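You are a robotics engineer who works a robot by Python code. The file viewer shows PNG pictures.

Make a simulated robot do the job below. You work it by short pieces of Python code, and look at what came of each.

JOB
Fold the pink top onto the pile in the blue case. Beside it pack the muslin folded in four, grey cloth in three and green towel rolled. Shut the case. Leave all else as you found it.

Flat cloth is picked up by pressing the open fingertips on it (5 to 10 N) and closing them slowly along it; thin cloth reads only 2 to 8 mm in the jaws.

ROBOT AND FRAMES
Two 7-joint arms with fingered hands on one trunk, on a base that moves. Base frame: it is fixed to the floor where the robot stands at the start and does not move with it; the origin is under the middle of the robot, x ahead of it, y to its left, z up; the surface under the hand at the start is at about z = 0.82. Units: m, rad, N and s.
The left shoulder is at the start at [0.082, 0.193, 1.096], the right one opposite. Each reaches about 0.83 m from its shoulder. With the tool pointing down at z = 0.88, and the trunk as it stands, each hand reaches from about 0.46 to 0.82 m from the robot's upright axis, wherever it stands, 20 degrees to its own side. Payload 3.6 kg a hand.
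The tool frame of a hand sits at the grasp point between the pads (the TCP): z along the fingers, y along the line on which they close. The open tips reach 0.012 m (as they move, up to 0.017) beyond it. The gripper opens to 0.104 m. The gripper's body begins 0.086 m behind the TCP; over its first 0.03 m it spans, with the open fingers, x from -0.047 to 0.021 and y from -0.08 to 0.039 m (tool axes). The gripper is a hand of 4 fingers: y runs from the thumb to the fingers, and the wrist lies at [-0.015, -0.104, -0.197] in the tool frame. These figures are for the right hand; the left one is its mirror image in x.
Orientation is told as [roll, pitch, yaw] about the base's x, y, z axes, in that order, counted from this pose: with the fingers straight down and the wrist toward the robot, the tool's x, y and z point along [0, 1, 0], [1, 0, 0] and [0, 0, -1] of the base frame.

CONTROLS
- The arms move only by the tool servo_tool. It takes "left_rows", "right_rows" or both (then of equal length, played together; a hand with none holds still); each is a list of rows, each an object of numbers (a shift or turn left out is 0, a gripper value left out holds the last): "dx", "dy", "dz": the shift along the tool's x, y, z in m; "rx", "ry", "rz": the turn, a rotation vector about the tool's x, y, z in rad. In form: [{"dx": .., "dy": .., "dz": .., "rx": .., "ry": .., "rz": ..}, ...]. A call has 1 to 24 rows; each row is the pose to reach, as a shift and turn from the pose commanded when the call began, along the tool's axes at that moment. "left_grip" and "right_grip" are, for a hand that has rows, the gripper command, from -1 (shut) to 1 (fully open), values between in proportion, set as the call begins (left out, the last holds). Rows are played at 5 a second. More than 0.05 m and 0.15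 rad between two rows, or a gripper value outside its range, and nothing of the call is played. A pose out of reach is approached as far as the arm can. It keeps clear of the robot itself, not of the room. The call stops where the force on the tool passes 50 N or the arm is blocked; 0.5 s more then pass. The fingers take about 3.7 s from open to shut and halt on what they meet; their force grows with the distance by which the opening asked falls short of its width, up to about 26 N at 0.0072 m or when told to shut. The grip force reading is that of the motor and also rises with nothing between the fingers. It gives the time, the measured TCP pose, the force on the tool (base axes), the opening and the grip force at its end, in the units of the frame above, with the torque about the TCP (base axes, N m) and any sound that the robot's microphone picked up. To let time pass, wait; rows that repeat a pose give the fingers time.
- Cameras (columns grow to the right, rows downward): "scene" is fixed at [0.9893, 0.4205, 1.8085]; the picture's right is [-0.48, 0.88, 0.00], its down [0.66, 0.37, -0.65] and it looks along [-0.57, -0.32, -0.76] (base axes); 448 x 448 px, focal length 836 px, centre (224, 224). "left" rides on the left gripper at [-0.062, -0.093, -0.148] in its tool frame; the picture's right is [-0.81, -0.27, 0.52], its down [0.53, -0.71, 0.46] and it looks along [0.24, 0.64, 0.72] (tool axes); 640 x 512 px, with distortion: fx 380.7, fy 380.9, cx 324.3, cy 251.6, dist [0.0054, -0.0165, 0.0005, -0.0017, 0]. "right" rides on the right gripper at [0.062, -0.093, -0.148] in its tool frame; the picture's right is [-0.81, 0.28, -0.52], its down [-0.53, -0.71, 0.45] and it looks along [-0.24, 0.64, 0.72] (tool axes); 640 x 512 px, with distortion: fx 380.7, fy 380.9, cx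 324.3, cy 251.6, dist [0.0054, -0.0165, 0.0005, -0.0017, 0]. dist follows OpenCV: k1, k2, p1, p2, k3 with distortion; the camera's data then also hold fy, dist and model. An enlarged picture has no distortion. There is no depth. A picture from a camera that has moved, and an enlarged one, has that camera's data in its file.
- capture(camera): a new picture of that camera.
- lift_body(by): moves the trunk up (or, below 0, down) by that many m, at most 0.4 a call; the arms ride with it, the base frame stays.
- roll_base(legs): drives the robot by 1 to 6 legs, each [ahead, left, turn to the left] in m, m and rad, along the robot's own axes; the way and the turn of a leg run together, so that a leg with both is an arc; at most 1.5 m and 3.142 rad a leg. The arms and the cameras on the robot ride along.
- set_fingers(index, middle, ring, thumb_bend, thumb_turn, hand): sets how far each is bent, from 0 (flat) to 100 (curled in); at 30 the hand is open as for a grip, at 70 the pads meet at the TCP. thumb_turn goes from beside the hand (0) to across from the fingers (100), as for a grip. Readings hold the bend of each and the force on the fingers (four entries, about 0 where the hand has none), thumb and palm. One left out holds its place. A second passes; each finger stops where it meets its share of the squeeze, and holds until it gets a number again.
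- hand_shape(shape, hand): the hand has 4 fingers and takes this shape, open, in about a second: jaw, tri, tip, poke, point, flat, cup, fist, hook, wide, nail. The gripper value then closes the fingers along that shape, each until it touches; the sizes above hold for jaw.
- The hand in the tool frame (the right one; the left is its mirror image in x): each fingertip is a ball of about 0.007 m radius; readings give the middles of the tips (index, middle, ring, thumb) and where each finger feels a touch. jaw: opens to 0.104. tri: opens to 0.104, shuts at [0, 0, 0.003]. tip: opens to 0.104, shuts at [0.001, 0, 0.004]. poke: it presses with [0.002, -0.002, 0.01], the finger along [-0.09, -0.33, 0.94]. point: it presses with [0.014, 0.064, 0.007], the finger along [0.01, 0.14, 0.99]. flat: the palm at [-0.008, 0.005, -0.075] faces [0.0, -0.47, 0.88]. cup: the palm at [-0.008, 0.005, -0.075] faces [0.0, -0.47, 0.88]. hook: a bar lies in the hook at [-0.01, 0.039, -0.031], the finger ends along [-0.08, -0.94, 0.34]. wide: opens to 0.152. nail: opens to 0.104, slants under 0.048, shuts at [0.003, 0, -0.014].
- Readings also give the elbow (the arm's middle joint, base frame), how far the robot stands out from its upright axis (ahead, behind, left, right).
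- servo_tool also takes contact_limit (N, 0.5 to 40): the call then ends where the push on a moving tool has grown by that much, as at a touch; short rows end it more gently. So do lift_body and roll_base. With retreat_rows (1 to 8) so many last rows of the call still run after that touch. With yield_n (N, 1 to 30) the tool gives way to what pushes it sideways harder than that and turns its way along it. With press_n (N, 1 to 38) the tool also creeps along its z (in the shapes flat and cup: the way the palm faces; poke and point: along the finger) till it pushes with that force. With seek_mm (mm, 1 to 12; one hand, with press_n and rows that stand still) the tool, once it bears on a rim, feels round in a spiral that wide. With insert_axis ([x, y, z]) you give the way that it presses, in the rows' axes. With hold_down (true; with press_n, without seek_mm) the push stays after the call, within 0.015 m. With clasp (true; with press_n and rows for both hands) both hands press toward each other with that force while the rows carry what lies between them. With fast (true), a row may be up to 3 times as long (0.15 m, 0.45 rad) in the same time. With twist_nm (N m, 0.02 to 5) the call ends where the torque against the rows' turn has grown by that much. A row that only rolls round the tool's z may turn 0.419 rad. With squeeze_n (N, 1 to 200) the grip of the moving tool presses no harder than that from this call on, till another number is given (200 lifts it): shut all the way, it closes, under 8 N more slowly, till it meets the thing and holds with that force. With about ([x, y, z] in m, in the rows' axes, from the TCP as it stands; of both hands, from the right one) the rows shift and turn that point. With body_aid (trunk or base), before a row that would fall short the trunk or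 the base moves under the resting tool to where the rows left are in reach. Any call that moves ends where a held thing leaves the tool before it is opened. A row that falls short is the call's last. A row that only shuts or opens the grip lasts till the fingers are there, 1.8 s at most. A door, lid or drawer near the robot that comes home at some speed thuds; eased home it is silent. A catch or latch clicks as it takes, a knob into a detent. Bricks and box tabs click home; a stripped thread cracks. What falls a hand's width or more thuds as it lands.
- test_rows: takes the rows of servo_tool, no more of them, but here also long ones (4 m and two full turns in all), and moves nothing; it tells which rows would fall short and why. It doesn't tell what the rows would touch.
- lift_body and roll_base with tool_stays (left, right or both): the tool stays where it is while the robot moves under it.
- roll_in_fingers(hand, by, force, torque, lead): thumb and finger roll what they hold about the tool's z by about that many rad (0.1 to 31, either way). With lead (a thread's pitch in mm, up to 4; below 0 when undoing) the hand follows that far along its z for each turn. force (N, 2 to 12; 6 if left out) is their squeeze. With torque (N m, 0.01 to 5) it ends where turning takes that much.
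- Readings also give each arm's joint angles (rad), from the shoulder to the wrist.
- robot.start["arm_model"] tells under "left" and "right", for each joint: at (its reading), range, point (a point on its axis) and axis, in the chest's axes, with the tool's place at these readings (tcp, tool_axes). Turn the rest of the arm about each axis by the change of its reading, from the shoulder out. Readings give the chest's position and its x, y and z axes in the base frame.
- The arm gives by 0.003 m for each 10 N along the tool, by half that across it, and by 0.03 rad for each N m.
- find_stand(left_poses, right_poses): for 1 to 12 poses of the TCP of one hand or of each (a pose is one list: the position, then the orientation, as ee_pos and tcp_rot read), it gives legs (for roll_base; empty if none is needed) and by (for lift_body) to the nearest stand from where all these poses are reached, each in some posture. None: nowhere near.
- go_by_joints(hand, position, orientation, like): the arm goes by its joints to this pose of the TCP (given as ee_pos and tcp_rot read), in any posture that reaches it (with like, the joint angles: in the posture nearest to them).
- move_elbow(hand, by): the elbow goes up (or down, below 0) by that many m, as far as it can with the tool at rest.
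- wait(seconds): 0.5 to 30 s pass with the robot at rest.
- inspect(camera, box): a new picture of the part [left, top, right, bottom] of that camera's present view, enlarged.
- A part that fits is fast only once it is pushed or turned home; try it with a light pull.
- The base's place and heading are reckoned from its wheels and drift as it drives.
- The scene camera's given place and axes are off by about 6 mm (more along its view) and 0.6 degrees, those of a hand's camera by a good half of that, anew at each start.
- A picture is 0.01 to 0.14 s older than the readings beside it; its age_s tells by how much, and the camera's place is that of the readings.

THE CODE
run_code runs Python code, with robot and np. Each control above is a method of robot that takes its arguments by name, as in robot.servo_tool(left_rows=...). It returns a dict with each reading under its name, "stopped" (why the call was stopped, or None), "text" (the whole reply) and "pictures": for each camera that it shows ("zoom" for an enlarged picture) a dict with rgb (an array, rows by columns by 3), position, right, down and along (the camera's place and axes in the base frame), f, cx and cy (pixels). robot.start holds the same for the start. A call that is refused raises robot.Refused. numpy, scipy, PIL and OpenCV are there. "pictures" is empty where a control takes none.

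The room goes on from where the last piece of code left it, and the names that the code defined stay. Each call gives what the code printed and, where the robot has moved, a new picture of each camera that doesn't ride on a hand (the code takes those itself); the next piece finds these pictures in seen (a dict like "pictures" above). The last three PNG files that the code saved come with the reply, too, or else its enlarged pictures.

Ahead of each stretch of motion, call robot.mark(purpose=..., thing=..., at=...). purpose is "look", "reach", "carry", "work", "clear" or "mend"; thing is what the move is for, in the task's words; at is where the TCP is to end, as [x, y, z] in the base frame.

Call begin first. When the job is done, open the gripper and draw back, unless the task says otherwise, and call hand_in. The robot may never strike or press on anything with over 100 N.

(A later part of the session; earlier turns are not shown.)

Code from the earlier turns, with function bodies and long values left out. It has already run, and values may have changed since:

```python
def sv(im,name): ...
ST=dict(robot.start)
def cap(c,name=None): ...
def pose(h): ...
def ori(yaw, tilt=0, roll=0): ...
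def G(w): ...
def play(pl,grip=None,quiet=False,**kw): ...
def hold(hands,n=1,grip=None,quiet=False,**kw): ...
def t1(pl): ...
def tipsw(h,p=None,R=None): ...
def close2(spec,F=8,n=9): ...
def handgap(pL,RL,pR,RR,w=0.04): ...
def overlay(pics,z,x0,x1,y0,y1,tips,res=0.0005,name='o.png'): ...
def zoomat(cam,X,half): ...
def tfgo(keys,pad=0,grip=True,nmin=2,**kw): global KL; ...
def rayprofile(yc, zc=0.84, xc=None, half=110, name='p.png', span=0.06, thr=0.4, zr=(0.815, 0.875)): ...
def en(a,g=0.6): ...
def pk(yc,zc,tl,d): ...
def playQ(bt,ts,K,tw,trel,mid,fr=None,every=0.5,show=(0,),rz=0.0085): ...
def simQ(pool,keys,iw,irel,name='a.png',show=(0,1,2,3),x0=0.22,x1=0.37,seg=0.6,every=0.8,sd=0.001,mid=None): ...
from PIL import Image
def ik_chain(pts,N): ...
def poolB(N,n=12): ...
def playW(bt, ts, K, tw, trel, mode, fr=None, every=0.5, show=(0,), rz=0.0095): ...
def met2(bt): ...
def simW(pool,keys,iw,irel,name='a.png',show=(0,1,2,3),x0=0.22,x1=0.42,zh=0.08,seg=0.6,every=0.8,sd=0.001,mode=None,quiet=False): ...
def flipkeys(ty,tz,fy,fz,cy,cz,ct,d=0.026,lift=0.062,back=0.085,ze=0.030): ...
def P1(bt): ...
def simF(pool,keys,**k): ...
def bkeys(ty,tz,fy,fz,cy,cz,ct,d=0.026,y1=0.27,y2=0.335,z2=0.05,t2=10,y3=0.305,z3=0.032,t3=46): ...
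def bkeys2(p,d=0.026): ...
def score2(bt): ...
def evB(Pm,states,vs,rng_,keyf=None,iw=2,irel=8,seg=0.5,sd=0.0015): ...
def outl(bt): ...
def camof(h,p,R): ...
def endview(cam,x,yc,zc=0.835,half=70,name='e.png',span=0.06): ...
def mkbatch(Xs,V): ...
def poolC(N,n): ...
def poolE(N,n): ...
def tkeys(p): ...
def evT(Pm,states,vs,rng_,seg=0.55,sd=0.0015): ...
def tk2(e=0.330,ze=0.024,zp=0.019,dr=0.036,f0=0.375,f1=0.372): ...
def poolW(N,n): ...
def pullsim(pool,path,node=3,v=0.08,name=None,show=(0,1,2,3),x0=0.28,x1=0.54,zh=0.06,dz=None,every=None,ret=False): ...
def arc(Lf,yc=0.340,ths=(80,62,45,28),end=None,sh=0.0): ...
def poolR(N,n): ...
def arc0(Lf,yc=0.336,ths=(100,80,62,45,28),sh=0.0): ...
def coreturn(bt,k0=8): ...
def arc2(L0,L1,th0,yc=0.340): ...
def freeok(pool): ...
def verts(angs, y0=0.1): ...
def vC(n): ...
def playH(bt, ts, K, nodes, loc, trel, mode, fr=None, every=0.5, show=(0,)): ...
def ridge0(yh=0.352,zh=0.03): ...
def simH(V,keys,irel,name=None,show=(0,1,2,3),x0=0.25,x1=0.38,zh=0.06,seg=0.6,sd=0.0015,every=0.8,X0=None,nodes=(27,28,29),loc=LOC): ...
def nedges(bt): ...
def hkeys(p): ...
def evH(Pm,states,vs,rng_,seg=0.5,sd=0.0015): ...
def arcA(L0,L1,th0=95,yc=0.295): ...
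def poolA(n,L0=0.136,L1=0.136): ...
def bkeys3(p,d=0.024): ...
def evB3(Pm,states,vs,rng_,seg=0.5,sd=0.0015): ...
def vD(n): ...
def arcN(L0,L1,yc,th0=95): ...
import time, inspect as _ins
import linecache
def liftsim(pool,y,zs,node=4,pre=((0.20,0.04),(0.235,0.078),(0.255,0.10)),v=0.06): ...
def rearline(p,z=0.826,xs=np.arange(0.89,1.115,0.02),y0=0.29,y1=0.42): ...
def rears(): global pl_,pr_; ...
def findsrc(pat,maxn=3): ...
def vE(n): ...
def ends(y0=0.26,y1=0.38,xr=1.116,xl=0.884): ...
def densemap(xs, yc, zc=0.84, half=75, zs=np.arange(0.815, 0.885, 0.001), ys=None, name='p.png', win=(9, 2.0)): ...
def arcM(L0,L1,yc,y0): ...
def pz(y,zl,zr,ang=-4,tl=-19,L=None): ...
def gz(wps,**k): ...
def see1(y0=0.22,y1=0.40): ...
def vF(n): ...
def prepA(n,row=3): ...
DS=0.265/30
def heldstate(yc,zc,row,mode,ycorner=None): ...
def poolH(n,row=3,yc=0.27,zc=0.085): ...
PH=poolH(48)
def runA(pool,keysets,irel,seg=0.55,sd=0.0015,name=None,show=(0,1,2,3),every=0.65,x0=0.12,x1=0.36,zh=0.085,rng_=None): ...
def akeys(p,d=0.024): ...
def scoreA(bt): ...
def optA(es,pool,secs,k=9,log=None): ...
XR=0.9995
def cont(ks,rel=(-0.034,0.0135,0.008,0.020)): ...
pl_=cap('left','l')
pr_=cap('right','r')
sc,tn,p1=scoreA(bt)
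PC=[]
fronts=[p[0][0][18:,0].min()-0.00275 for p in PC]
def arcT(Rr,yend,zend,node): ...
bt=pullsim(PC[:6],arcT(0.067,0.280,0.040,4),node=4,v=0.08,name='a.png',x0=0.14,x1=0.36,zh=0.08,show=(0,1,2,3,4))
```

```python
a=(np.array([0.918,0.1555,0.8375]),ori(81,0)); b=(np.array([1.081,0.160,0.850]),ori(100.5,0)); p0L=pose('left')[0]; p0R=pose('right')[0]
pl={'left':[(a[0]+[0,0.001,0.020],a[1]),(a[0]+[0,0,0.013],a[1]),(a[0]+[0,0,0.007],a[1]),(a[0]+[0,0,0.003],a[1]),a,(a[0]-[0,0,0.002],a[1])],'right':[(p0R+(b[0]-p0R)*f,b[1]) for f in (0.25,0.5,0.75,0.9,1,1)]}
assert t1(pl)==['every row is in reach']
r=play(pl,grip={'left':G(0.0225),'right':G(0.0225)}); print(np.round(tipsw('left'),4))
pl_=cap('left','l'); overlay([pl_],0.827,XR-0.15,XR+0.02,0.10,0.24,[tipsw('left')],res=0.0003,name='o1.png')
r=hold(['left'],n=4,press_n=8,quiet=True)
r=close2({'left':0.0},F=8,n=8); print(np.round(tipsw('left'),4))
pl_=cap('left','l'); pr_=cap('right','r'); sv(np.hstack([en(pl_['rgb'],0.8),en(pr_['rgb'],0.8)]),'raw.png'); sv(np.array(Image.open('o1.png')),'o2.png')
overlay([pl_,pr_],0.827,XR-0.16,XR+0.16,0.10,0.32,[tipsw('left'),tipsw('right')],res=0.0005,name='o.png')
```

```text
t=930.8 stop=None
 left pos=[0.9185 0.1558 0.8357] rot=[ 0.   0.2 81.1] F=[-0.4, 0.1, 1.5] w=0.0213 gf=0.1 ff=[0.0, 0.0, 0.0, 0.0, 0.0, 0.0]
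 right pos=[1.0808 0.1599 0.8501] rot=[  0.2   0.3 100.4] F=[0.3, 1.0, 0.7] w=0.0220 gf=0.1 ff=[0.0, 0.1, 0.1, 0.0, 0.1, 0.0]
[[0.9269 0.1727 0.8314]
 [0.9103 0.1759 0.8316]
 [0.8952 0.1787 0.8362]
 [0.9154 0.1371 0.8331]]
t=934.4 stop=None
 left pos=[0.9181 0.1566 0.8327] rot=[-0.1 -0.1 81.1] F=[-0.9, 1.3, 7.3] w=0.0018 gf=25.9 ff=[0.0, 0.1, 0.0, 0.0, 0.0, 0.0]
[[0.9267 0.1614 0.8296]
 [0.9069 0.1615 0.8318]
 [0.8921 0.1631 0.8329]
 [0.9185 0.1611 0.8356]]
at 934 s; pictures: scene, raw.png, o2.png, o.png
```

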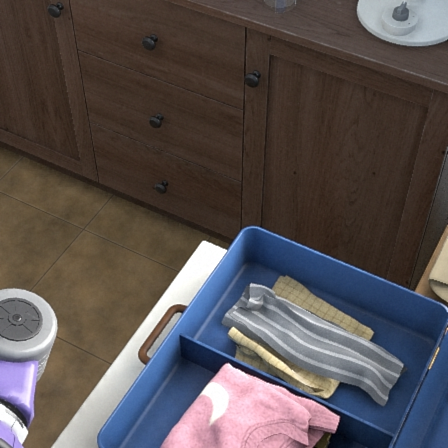

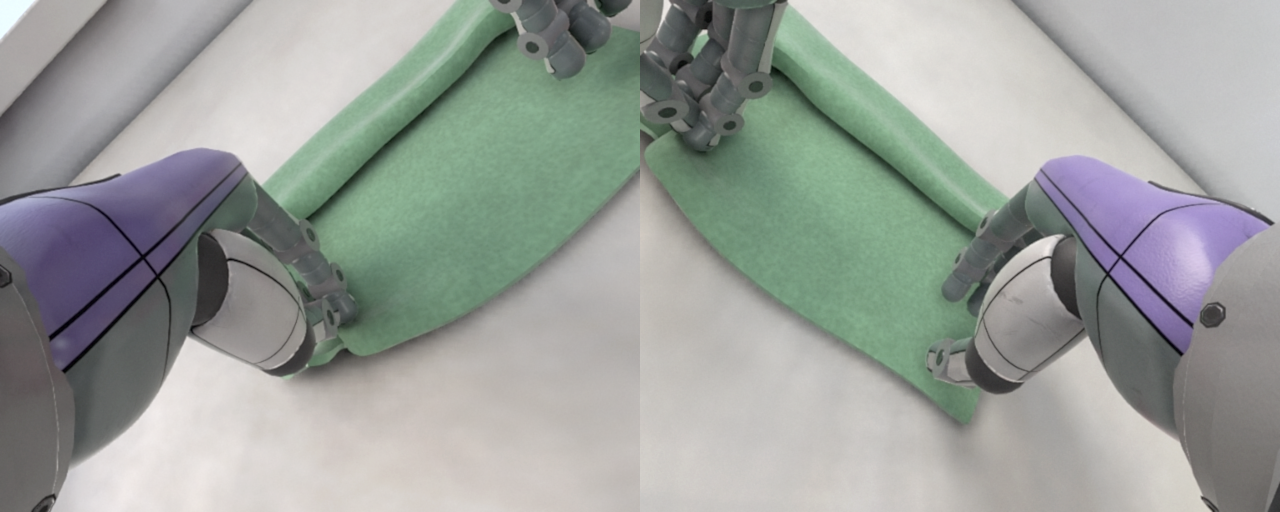

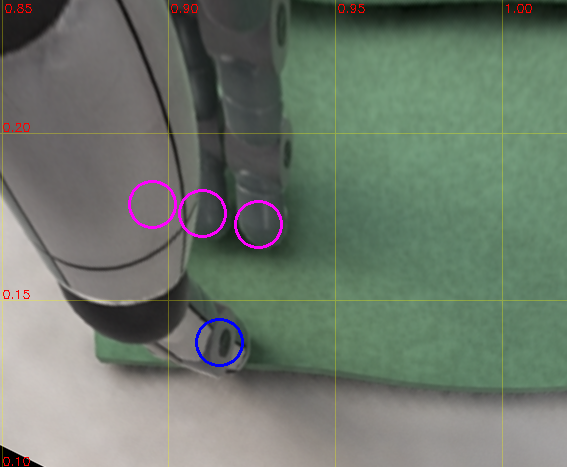

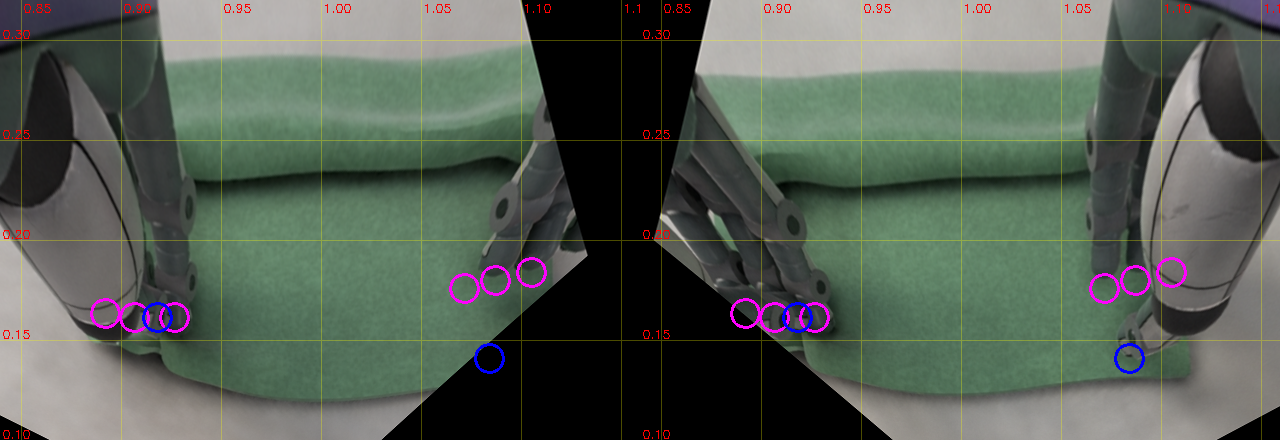

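```python
pL=pose('left')[0]
za=zoomat('left',pL+[0,-0.005,-0.004],55); zb=zoomat('right',pL+[0,-0.003,-0.004],45); sv(np.hstack([en(za['rgb'],0.65),en(zb['rgb'],0.65)]),'z.png'); print(ST['text'][:1500])
```

```text
t: 934.4
left_ee_pos: [0.9181, 0.1566, 0.8327]
left_tcp_rot: [-0.002, -0.002, 1.415]
left_force: [-0.9, 1.3, 7.3]
left_mean force: [0.14, 0.32, 8.51]
left_ft_torque: [0.02, -0.08, -0.02]
left_gripper_width: 0.0018
left_gripper_force: 25.9
left_shape: jaw
left_bend: [71.0, 72.0, 71.0, 73.0, 100.0]
left_finger forces: [0.0, 0.1, 0.0, 0.0, 0.0, 0.0]
left_fingertips: [[-0.0077, 0.0061, 0.0031], [0.0118, 0.0031, 0.0009], [0.0267, 0.0024, -0.0002], [0.0003, 0.0045, -0.0029]]
left_joint angles: [1.695, 0.668, -1.297, 2.032, 0.667, -1.438, 1.154]
left_elbow: [0.617, -0.045, 0.999]
right_ee_pos: [1.0805, 0.1598, 0.8502]
right_tcp_rot: [0.003, 0.005, 1.752]
right_force: [0.2, 0.9, 0.7]
right_mean force: [0.28, 0.99, 0.72]
right_ft_torque: [-0.18, 0.0, 0.02]
right_gripper_width: 0.022
right_gripper_force: 0.1
right_shape: jaw
right_bend: [61.0, 61.0, 61.0, 61.0, 100.0]
right_finger forces: [0.0, 0.1, 0.0, 0.0, 0.0, 0.1]
right_fingertips: [[0.0058, 0.0175, 0.004], [-0.0104, 0.0184, 0.004], [-0.0285, 0.0192, 0.0001], [-0.0003, -0.0196, 0.0023]]
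right_joint angles: [1.667, 0.754, -1.192, 2.042, 0.754, -1.4, 0.993]
right_elbow: [1.367, -0.073, 1.002]
left joints allow a turn about the tool's z of: [3.665, -1.92]
trunk travel left (down, up): [-0.335, 0.201]
robot x, y, heading: [0.9761, -0.3731, 1.548]
stands out: [0.59, 0.28, 0.43, 0.46]
chest position: [0.9768, -0.3082, 1.1146]
chest axes: [[0.0135, 0.8441, -0.536], [-0.9999, 0.0159, -0.0001], [0.0084, 0.536, 0.8442]]
stops so far: 1
at 934 s; pictures: z.png
```

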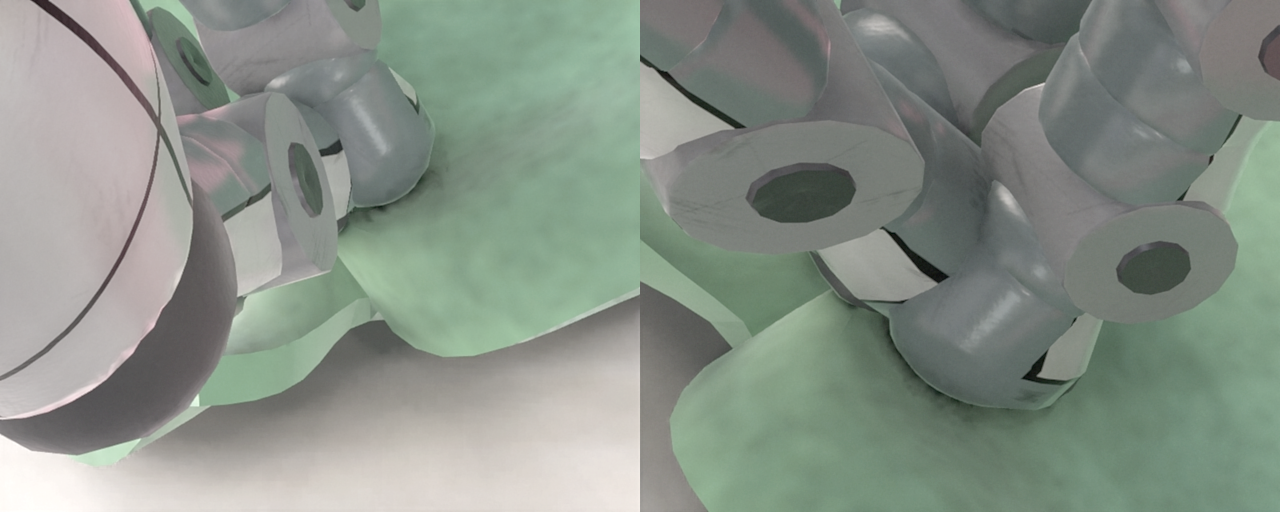

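```python
a0,Ra=pose('left')
pl={'left':[(a0+[0,0.0005*i,0.005*i],Ra) for i in range(1,5)]}
r=play(pl); print(np.round(tipsw('left'),4)); time.sleep(0.4)
pL=pose('left')[0]
za=zoomat('left',pL+[0,-0.005,-0.01],80); zb=zoomat('right',pL+[0,-0.003,-0.01],60); sv(np.hstack([en(za['rgb'],0.65),en(zb['rgb'],0.65)]),'z.png')
pl_=cap('left','l'); pr_=cap('right','r'); overlay([pl_,pr_],0.827,XR-0.16,XR+0.16,0.10,0.32,[tipsw('left'),tipsw('right')],res=0.0005,name='o.png')
```

```text
extra: {'stopped in row 4 (left hand)': 'the held thing left the tool; the commanded pose is now the measured one'}
t=935.5 stop=stopped in row 4 (left hand): the held thing left the tool; the commanded pose is now the measured one
 left pos=[0.9182 0.1578 0.8485] rot=[ 0.   0.3 81.1] F=[0.1, 0.3, 0.1] w=0.0011 gf=25.5 ff=[0.0, 0.0, 0.1, 0.0, 0.0, 0.0]
[[0.9268 0.1626 0.8454]
 [0.9076 0.1617 0.8481]
 [0.8922 0.1643 0.8487]
 [0.9186 0.1623 0.8513]]
at 936 s; pictures: scene, l.png, r.png, o.png
```

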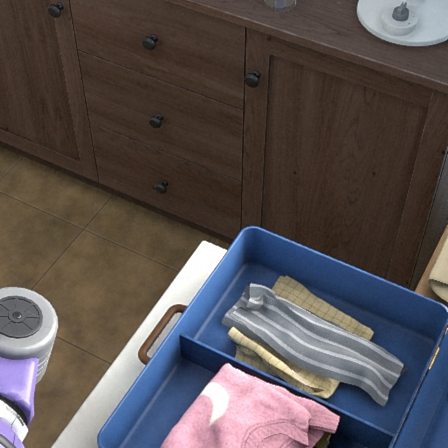

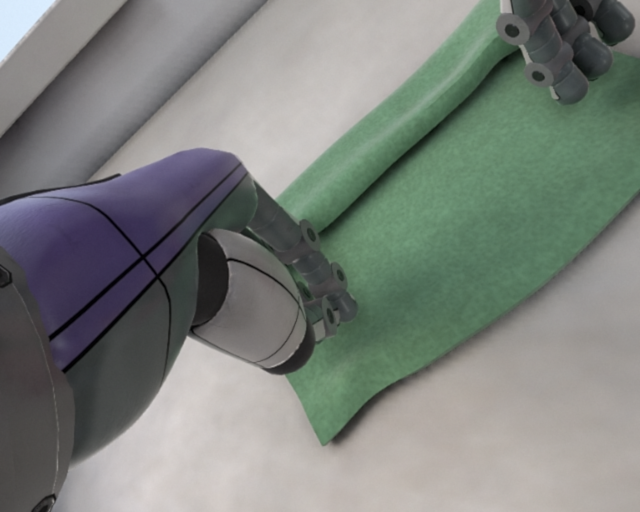

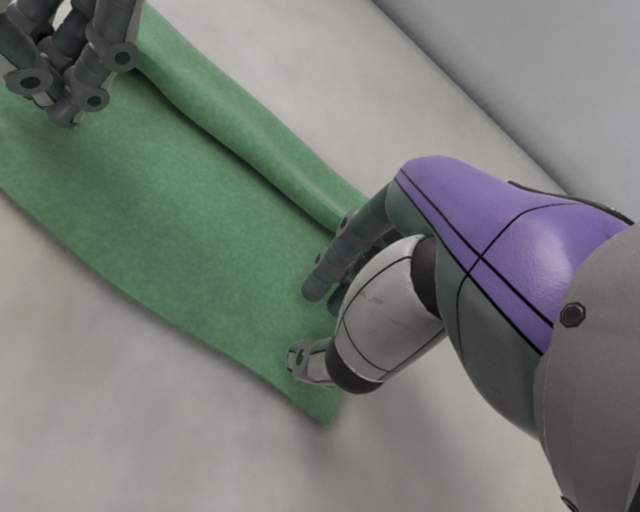

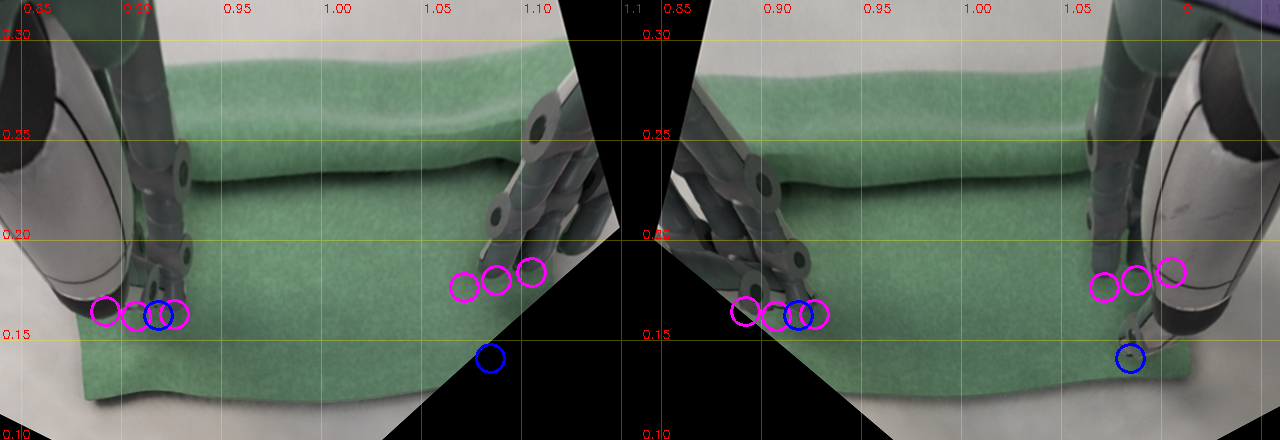

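```python
robot.mark(purpose='mend',thing='green towel',at=[0.918,0.155,0.835])
a=(np.array([0.918,0.1555,0.8375]),ori(81,0)); b=(np.array([1.081,0.161,0.850]),ori(100.5,0))
pl={'left':[(a[0]+[0,0.002,0.012],a[1])]*3+[(a[0]+[0,0.001,0.010],a[1]),(a[0]+[0,0,0.008],a[1]),(a[0]+[0,0,0.005],a[1])],'right':[b]*6}
r=play(pl,grip={'left':G(0.032),'right':G(0.031)}); print(np.round(tipsw('left'),4))
r=play({'left':[(a[0]+[0,0,0.002],a[1]),(a[0]-[0,0,0.001],a[1]),(a[0]-[0,0,0.002],a[1])]},quiet=True)
pl_=cap('left','l'); overlay([pl_],0.827,XR-0.15,XR+0.02,0.10,0.24,[tipsw('left')],res=0.0003,name='o1.png')
r=hold(['left'],n=4,press_n=8,quiet=True)
r=close2({'left':0.0},F=8,n=9); print(np.round(tipsw('left'),4))
pl_=cap('left','l'); pr_=cap('right','r'); sv(np.hstack([en(pl_['rgb'],0.8),en(pr_['rgb'],0.8)]),'raw.png'); sv(np.array(Image.open('o1.png')),'o2.png')
overlay([pl_,pr_],0.827,XR-0.16,XR+0.16,0.10,0.32,[tipsw('left'),tipsw('right')],res=0.0005,name='o.png')
```

```text
t=937.0 stop=None
 left pos=[0.9184 0.1554 0.8429] rot=[ 0.   0.3 81.1] F=[-0.6, 0.2, 0.2] w=0.0315 gf=0.0 ff=[0.0, 0.1, 0.0, 0.1, 0.1, 0.0]
 right pos=[1.0811 0.1613 0.8502] rot=[  0.2   0.3 100.4] F=[0.3, 1.1, 0.3] w=0.0301 gf=0.0 ff=[0.0, 0.0, 0.0, 0.0, 0.1, 0.1]
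[[0.9282 0.177  0.8386]
 [0.9115 0.1808 0.8391]
 [0.894  0.184  0.8421]
 [0.9157 0.1315 0.8403]]
t=943.1 stop=None
 left pos=[0.9176 0.1566 0.8343] rot=[-0.1 -0.7 81.1] F=[-1.3, -0.3, 9.8] w=0.0000 gf=26.5 ff=[0.1, 0.0, 0.0, 0.0, 0.1, 0.1]
[[0.9238 0.1563 0.8305]
 [0.9069 0.1604 0.8316]
 [0.8893 0.1594 0.8347]
 [0.916  0.1579 0.8327]]
at 943 s; pictures: scene, raw.png, o2.png, o.png
```

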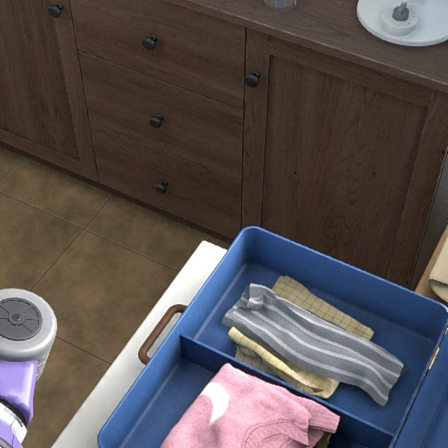

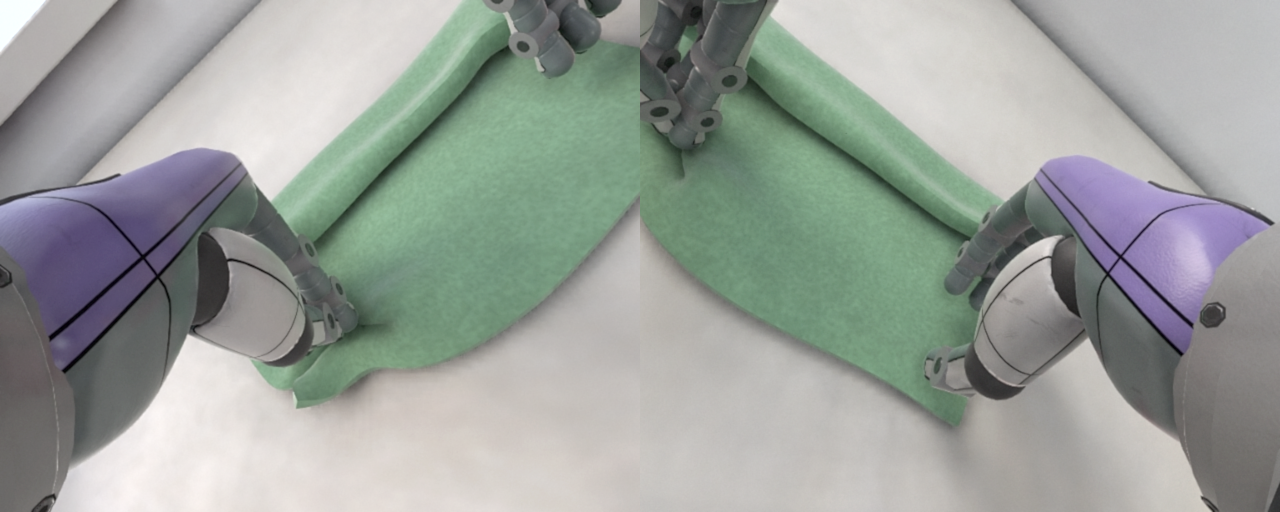

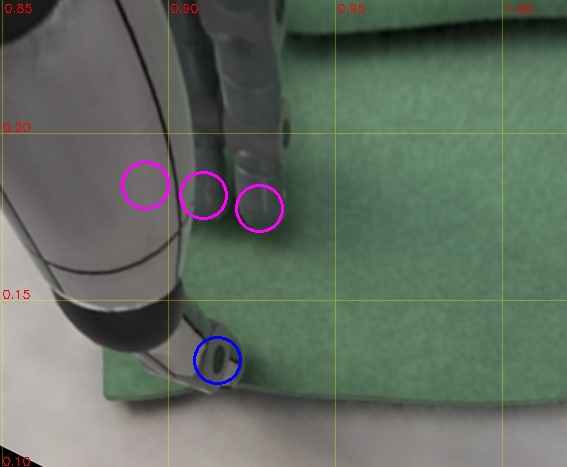

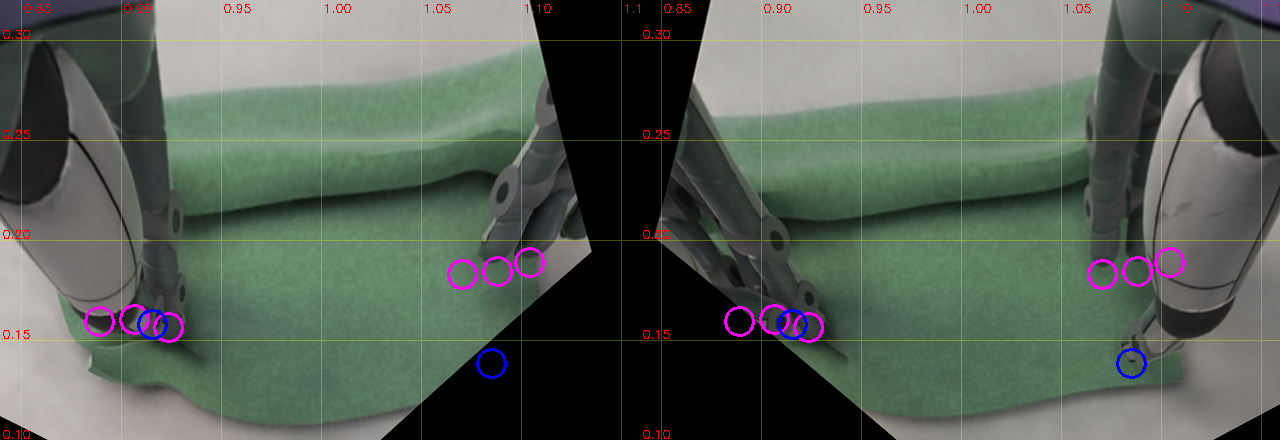

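```python
pL=pose('left')[0]
za=zoomat('left',pL+[0,-0.005,-0.004],70); zb=zoomat('right',pL+[0,-0.003,-0.004],50); sv(np.hstack([en(za['rgb'],0.65),en(zb['rgb'],0.65)]),'z.png'); print(ST['left_fingertips'],ST['left_bend'])
```

```text
[[-0.0062, 0.0006, 0.0038], [0.0112, 0.0021, 0.0027], [0.0284, -0.0016, -0.0005], [0.0018, 0.001, 0.0016]] [71.0, 71.0, 72.0, 70.0, 100.0]
at 943 s; pictures: z.png
```

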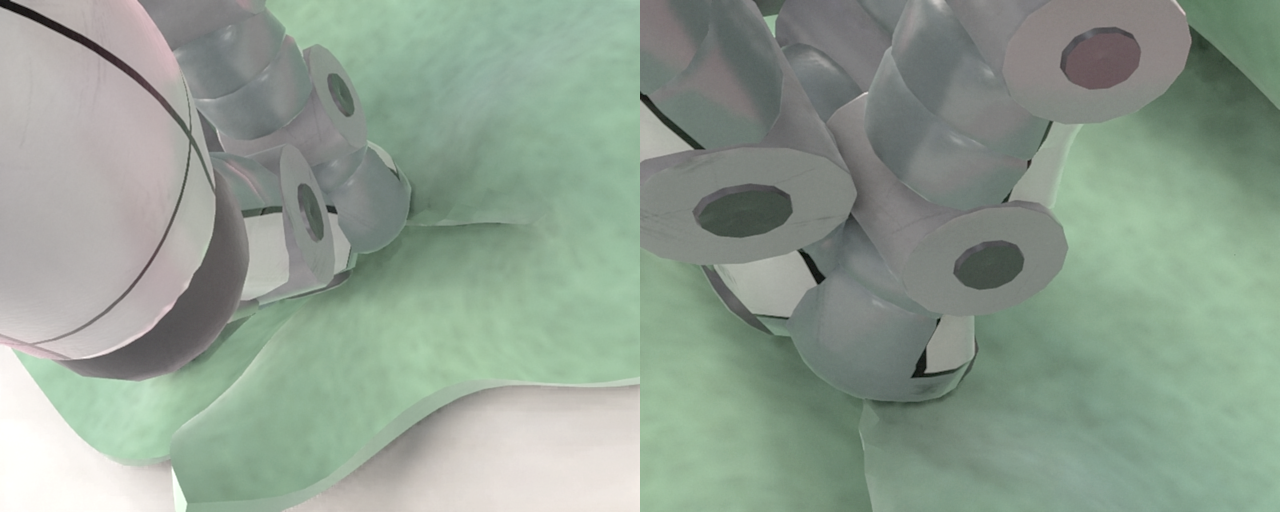

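```python
a0,Ra=pose('left'); Ra=ori(81,0)
pl={'left':[(a0+[0,0,0.004],Ra),(a0+[0,0,0.008],Ra),(a0+[0,0,0.012],Ra)]}
r=play(pl); time.sleep(0.3)
pL=pose('left')[0]
za=zoomat('left',pL+[0,-0.005,-0.01],80); zb=zoomat('right',pL+[0,-0.003,-0.01],60); sv(np.hstack([en(za['rgb'],0.65),en(zb['rgb'],0.65)]),'z.png')
```

```text
t=943.9 stop=None
 left pos=[0.9173 0.1559 0.842 ] rot=[ 0.4  0.2 80.6] F=[-0.5, 0.7, 0.2] w=0.0000 gf=25.9 ff=[0.0, 0.0, 0.0, 0.0, 0.0, 0.1]
  !! left off by 0.004
at 945 s; pictures: scene, z.png
```

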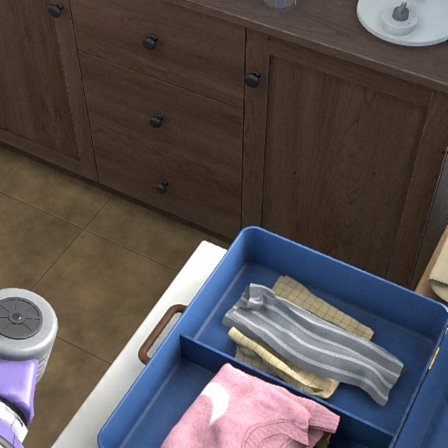

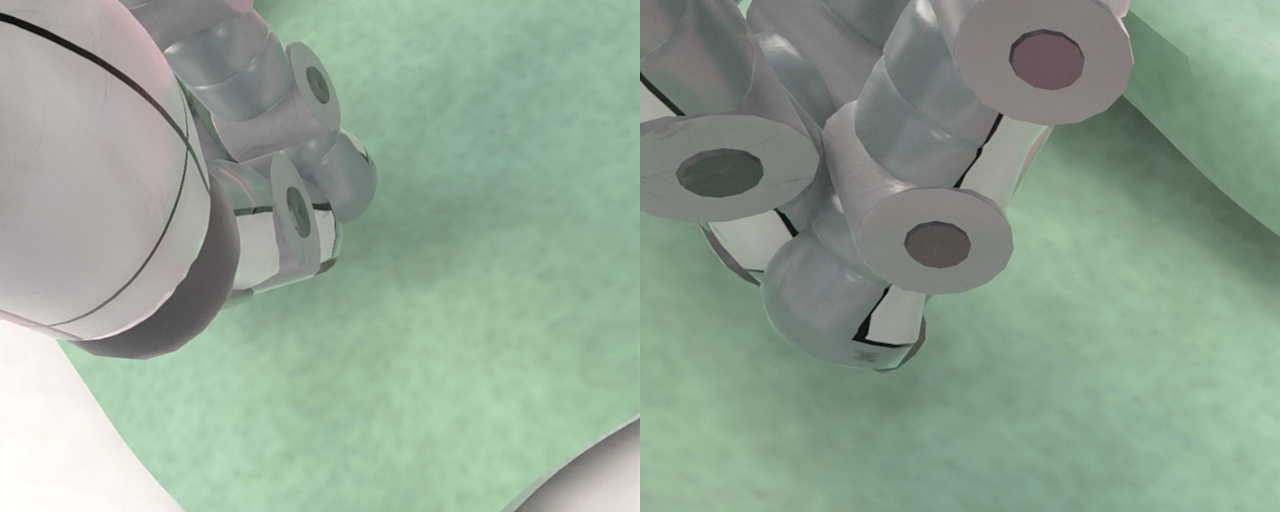

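```python
pl_=cap('left','l'); pr_=cap('right','r'); overlay([pl_,pr_],0.827,XR-0.16,XR+0.16,0.07,0.32,[tipsw('left'),tipsw('right')],res=0.0005,name='o.png')
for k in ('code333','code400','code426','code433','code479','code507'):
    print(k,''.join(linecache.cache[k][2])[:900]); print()
```

```text
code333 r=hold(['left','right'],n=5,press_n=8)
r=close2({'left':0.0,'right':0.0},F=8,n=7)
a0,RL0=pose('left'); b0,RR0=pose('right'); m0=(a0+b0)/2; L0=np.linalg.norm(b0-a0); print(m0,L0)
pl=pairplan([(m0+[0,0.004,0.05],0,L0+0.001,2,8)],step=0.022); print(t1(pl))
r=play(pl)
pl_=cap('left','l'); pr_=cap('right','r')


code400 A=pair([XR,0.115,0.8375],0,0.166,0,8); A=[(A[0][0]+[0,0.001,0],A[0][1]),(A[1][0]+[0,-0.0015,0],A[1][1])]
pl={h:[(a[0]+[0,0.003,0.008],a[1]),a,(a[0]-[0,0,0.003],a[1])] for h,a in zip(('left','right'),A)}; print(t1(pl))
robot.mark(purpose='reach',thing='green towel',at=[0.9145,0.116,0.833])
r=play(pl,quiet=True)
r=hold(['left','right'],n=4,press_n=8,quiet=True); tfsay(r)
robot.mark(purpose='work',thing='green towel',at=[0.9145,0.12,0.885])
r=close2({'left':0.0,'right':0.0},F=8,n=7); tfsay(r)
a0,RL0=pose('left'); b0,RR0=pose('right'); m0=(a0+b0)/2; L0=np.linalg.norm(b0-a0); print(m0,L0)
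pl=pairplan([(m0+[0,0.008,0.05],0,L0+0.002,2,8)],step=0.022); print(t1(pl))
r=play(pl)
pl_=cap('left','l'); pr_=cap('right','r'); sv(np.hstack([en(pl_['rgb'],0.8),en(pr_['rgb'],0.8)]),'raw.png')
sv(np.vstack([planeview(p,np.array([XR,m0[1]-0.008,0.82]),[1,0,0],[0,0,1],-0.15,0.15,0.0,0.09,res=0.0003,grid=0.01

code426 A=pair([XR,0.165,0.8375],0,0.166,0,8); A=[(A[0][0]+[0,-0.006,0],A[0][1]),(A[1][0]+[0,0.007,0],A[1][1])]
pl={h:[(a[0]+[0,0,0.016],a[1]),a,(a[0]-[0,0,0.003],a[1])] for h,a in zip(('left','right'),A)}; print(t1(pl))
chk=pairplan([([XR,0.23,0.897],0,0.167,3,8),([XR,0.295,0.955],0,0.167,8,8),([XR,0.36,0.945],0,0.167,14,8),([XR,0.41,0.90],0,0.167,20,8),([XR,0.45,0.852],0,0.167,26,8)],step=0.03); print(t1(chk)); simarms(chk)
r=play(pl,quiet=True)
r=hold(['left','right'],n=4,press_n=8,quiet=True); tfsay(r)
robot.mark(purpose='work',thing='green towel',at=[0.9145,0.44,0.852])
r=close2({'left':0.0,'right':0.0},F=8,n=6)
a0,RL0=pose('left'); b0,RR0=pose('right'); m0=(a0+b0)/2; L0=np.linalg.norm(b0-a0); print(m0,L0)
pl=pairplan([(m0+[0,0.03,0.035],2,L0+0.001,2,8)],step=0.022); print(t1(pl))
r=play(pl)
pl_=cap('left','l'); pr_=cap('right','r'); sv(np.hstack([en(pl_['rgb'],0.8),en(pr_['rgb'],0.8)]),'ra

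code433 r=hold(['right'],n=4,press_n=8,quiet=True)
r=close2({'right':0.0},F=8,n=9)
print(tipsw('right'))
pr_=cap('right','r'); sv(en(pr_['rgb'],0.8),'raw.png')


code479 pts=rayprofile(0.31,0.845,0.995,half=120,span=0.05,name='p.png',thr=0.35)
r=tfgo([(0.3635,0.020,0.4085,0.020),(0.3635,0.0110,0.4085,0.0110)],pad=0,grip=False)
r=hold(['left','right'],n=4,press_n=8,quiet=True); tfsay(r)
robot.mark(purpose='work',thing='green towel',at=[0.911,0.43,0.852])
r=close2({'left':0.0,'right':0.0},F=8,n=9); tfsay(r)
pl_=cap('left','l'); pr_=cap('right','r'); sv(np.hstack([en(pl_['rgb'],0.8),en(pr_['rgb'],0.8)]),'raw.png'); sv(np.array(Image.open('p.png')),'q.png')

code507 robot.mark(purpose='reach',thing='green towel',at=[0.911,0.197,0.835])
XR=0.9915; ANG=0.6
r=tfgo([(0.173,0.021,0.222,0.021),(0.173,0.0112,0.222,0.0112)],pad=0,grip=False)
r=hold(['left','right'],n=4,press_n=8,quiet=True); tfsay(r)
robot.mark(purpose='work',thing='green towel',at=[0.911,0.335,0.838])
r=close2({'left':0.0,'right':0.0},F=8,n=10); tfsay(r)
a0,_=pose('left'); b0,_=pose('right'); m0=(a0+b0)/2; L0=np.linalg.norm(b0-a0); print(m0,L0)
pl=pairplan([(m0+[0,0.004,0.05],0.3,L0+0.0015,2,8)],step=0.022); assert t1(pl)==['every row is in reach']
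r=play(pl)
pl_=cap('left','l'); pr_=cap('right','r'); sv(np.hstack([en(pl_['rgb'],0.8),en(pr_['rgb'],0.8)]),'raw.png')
at 945 s; pictures: l.png, r.png, o.png
```

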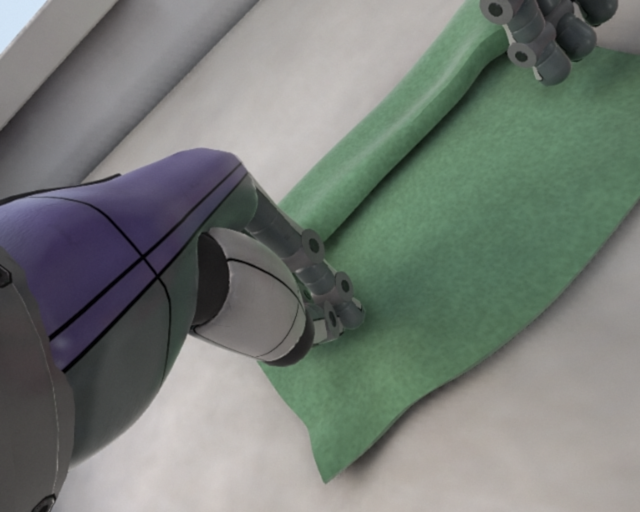

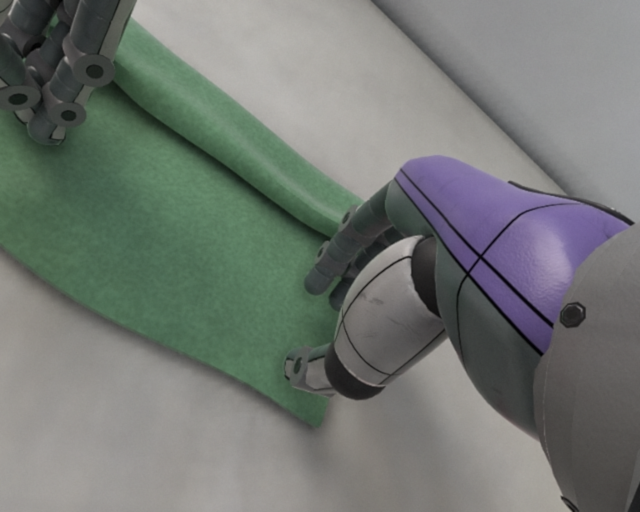

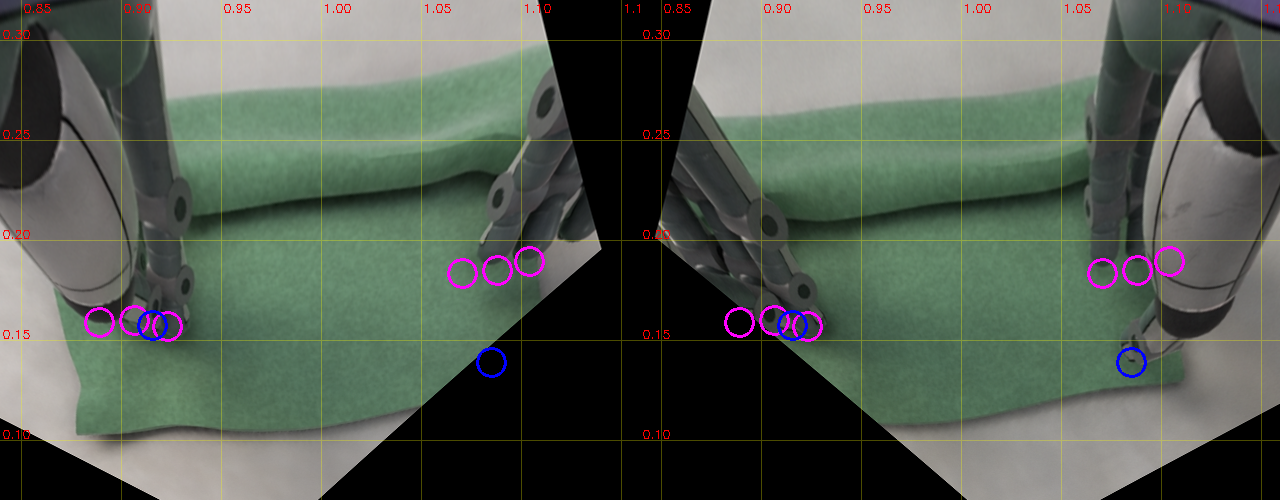

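```python
robot.mark(purpose='mend',thing='green towel',at=[0.912,0.143,0.835])
a=(np.array([0.912,0.1432,0.8375]),ori(87,0)); b=(np.array([1.076,0.1645,0.850]),ori(105,0)); print(handgap(*a,*b))
a0=pose('left')[0]
pl={'left':[(a0+[0,0,0.006],ori(82,0)),(a0*0.6+a[0]*0.4+[0,0,0.010],ori(84,0)),(a[0]+[0,0.003,0.013],ori(86,0)),(a[0]+[0,0,0.012],a[1]),(a[0]+[0,0,0.011],a[1]),(a[0]+[0,0,0.009],a[1]),(a[0]+[0,0,0.007],a[1]),(a[0]+[0,0,0.005],a[1])],'right':[b]*8}
assert t1(pl)==['every row is in reach']
r=play(pl,grip={'left':G(0.037),'right':G(0.036)}); print(np.round(tipsw('left'),4))
pl_=cap('left','l'); overlay([pl_],0.827,XR-0.15,XR+0.02,0.08,0.24,[tipsw('left')],res=0.0003,name='o1.png')
```

```text
0.03
t=946.6 stop=None
 left pos=[0.9127 0.1426 0.8422] rot=[-0.4  0.3 87.1] F=[-0.3, 0.6, 0.0] w=0.0383 gf=0.1 ff=[0.0, 0.1, 0.0, 0.1, 0.1, 0.0]
 right pos=[1.076  0.1645 0.85  ] rot=[ -0.2  -0.3 105.1] F=[0.6, 0.8, 0.7] w=0.0352 gf=0.0 ff=[0.1, 0.0, 0.0, 0.0, 0.1, 0.0]
[[0.92   0.1677 0.8386]
 [0.9035 0.1679 0.8385]
 [0.8861 0.1701 0.8419]
 [0.9112 0.1163 0.8391]]
at 947 s; pictures: scene, l.png, o1.png
```

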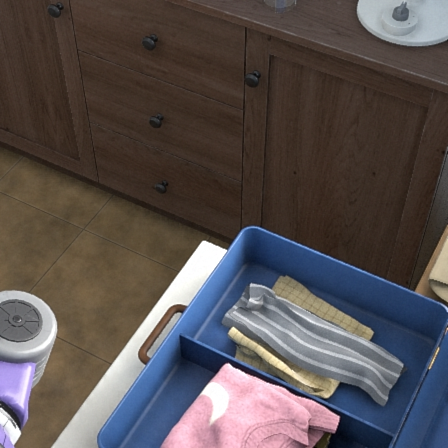

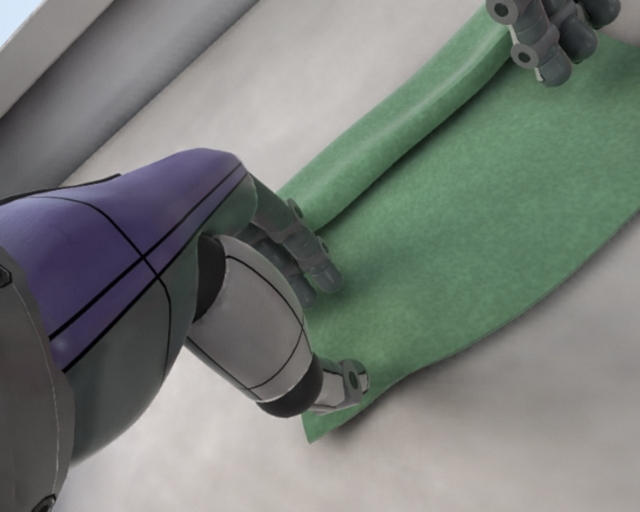

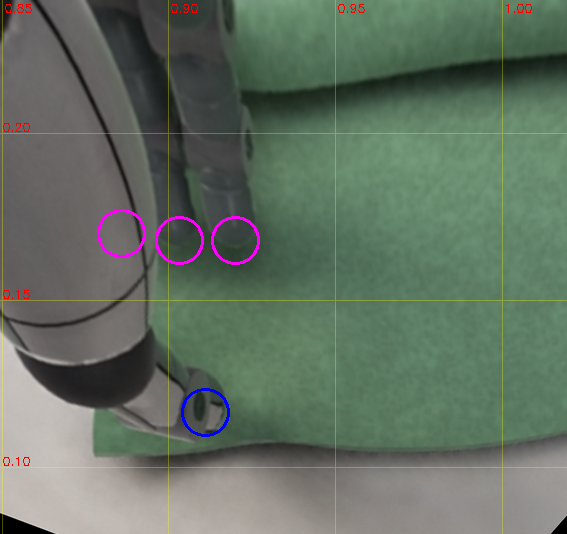

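```python
r=play({'left':[(a[0]+[0,0,0.002],a[1]),(a[0]-[0,0,0.001],a[1]),(a[0]-[0,0,0.002],a[1])]},quiet=True)
r=hold(['left'],n=4,press_n=7.5,quiet=True)
r=close2({'left':0.005},F=7.5,n=10); print(np.round(tipsw('left'),4))
pl_=cap('left','l'); pr_=cap('right','r'); sv(np.hstack([en(pl_['rgb'],0.8),en(pr_['rgb'],0.8)]),'raw.png')
overlay([pl_,pr_],0.827,XR-0.16,XR+0.16,0.08,0.30,[tipsw('left'),tipsw('right')],res=0.0005,name='o.png')
pL=pose('left')[0]
za=zoomat('left',pL+[0,-0.005,-0.004],70); zb=zoomat('right',pL+[0,-0.003,-0.004],50); sv(np.hstack([en(za['rgb'],0.65),en(zb['rgb'],0.65)]),'z.png')
```

```text
t=952.3 stop=None
 left pos=[0.9121 0.148  0.835 ] rot=[ 0.1 -0.2 87. ] F=[-0.5, -1.9, 8.4] w=0.0000 gf=26.1 ff=[0.1, 0.1, 0.1, 0.1, 0.0, 0.0]
[[0.9194 0.1529 0.8294]
 [0.9023 0.1518 0.8312]
 [0.8838 0.1491 0.8347]
 [0.9121 0.1373 0.8312]]
at 952 s; pictures: scene, raw.png, o.png, z.png
```

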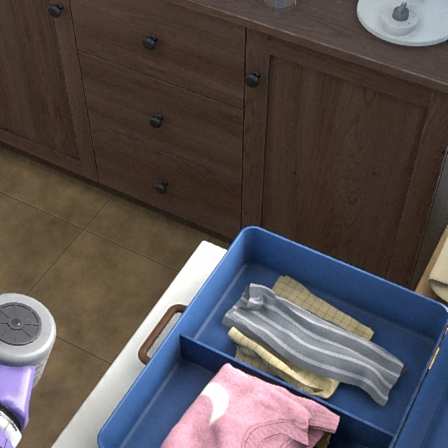

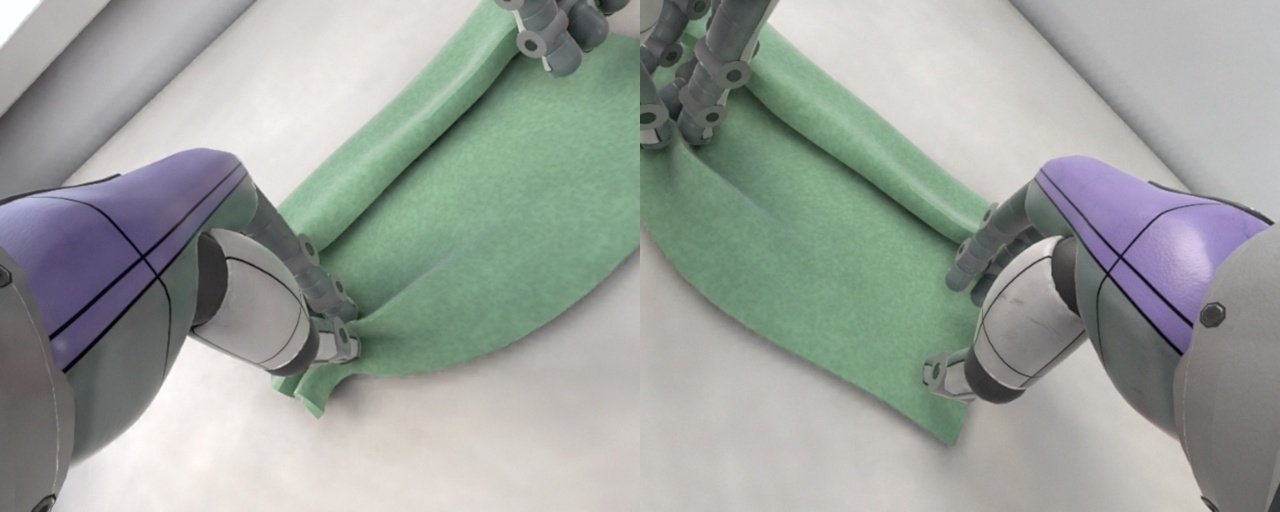

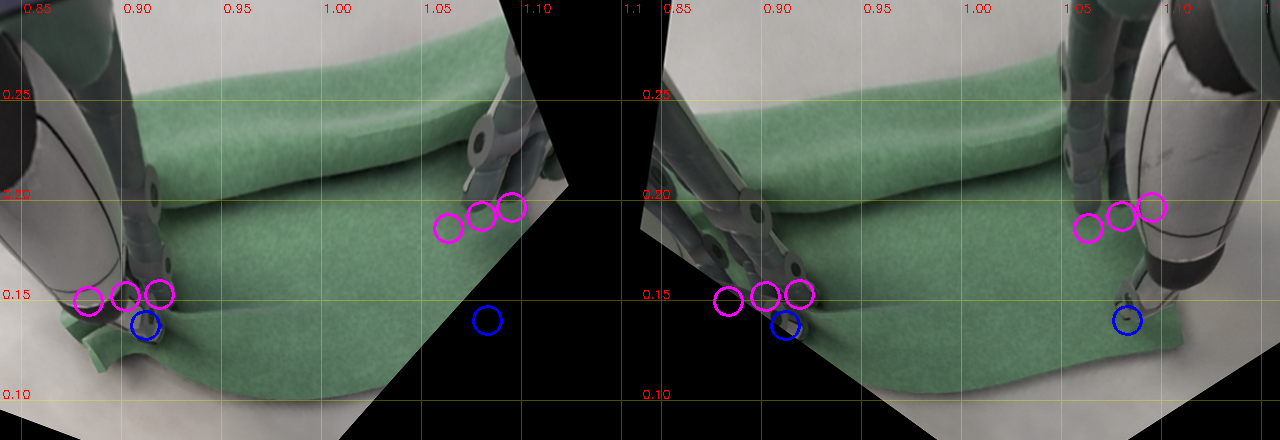

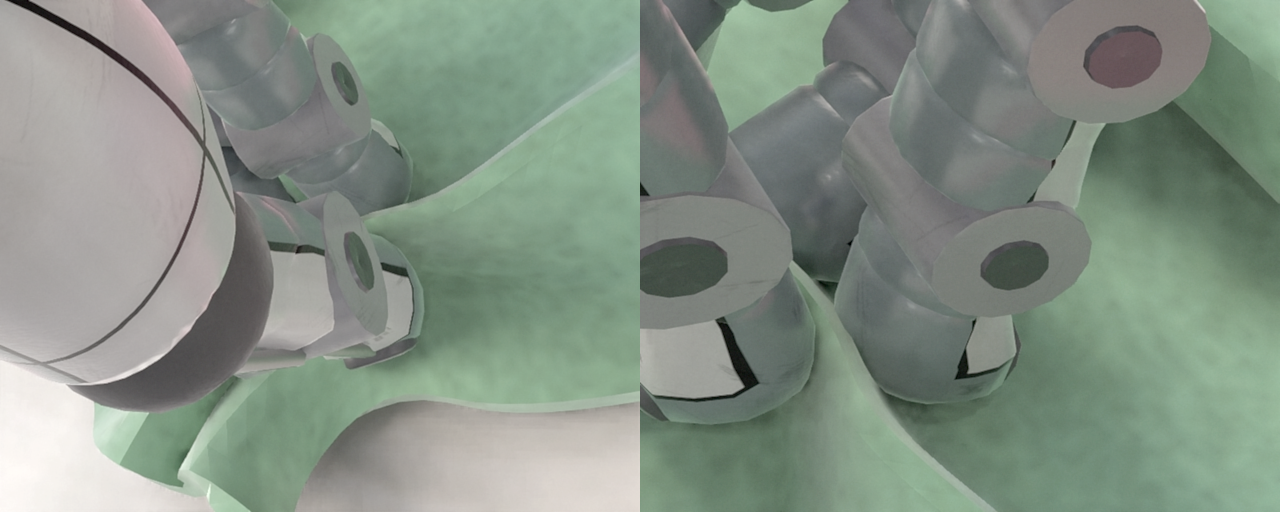

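```python
robot.mark(purpose='reach',thing='green towel',at=[1.076,0.159,0.835])
a0,Ra=pose('left'); b=(np.array([1.0765,0.1592,0.8375]),ori(105,0))
pl={'left':[(a0+[0,0.0005*i,0.0035*i],Ra) for i in range(1,5)],'right':[(b[0]+[0,0.002,0.008],b[1]),(b[0]+[0,0,0.004],b[1]),b,(b[0]-[0,0,0.002],b[1])]}
assert t1(pl)==['every row is in reach']
r=play(pl); print(np.round(tipsw('right'),4))
pr_=cap('right','r'); overlay([pr_],0.827,XR-0.05,XR+0.15,0.08,0.24,[tipsw('right')],res=0.0003,name='o.png')
```

```text
t=953.5 stop=None
 left pos=[0.9117 0.1502 0.8458] rot=[ 0.2 -0.1 87.1] F=[-0.5, 0.5, 0.1] w=0.0000 gf=25.6 ff=[0.1, 0.1, 0.1, 0.0, 0.1, 0.0]
 right pos=[1.0761 0.1595 0.8355] rot=[  0.2   0.2 105. ] F=[0.4, 1.0, 1.4] w=0.0352 gf=0.1 ff=[0.0, 0.1, 0.0, 0.0, 0.1, 0.1]
[[1.0637 0.1814 0.8314]
 [1.0806 0.1874 0.8313]
 [1.0956 0.1917 0.835 ]
 [1.0831 0.1349 0.8326]]
at 954 s; pictures: scene, r.png, o.png
```

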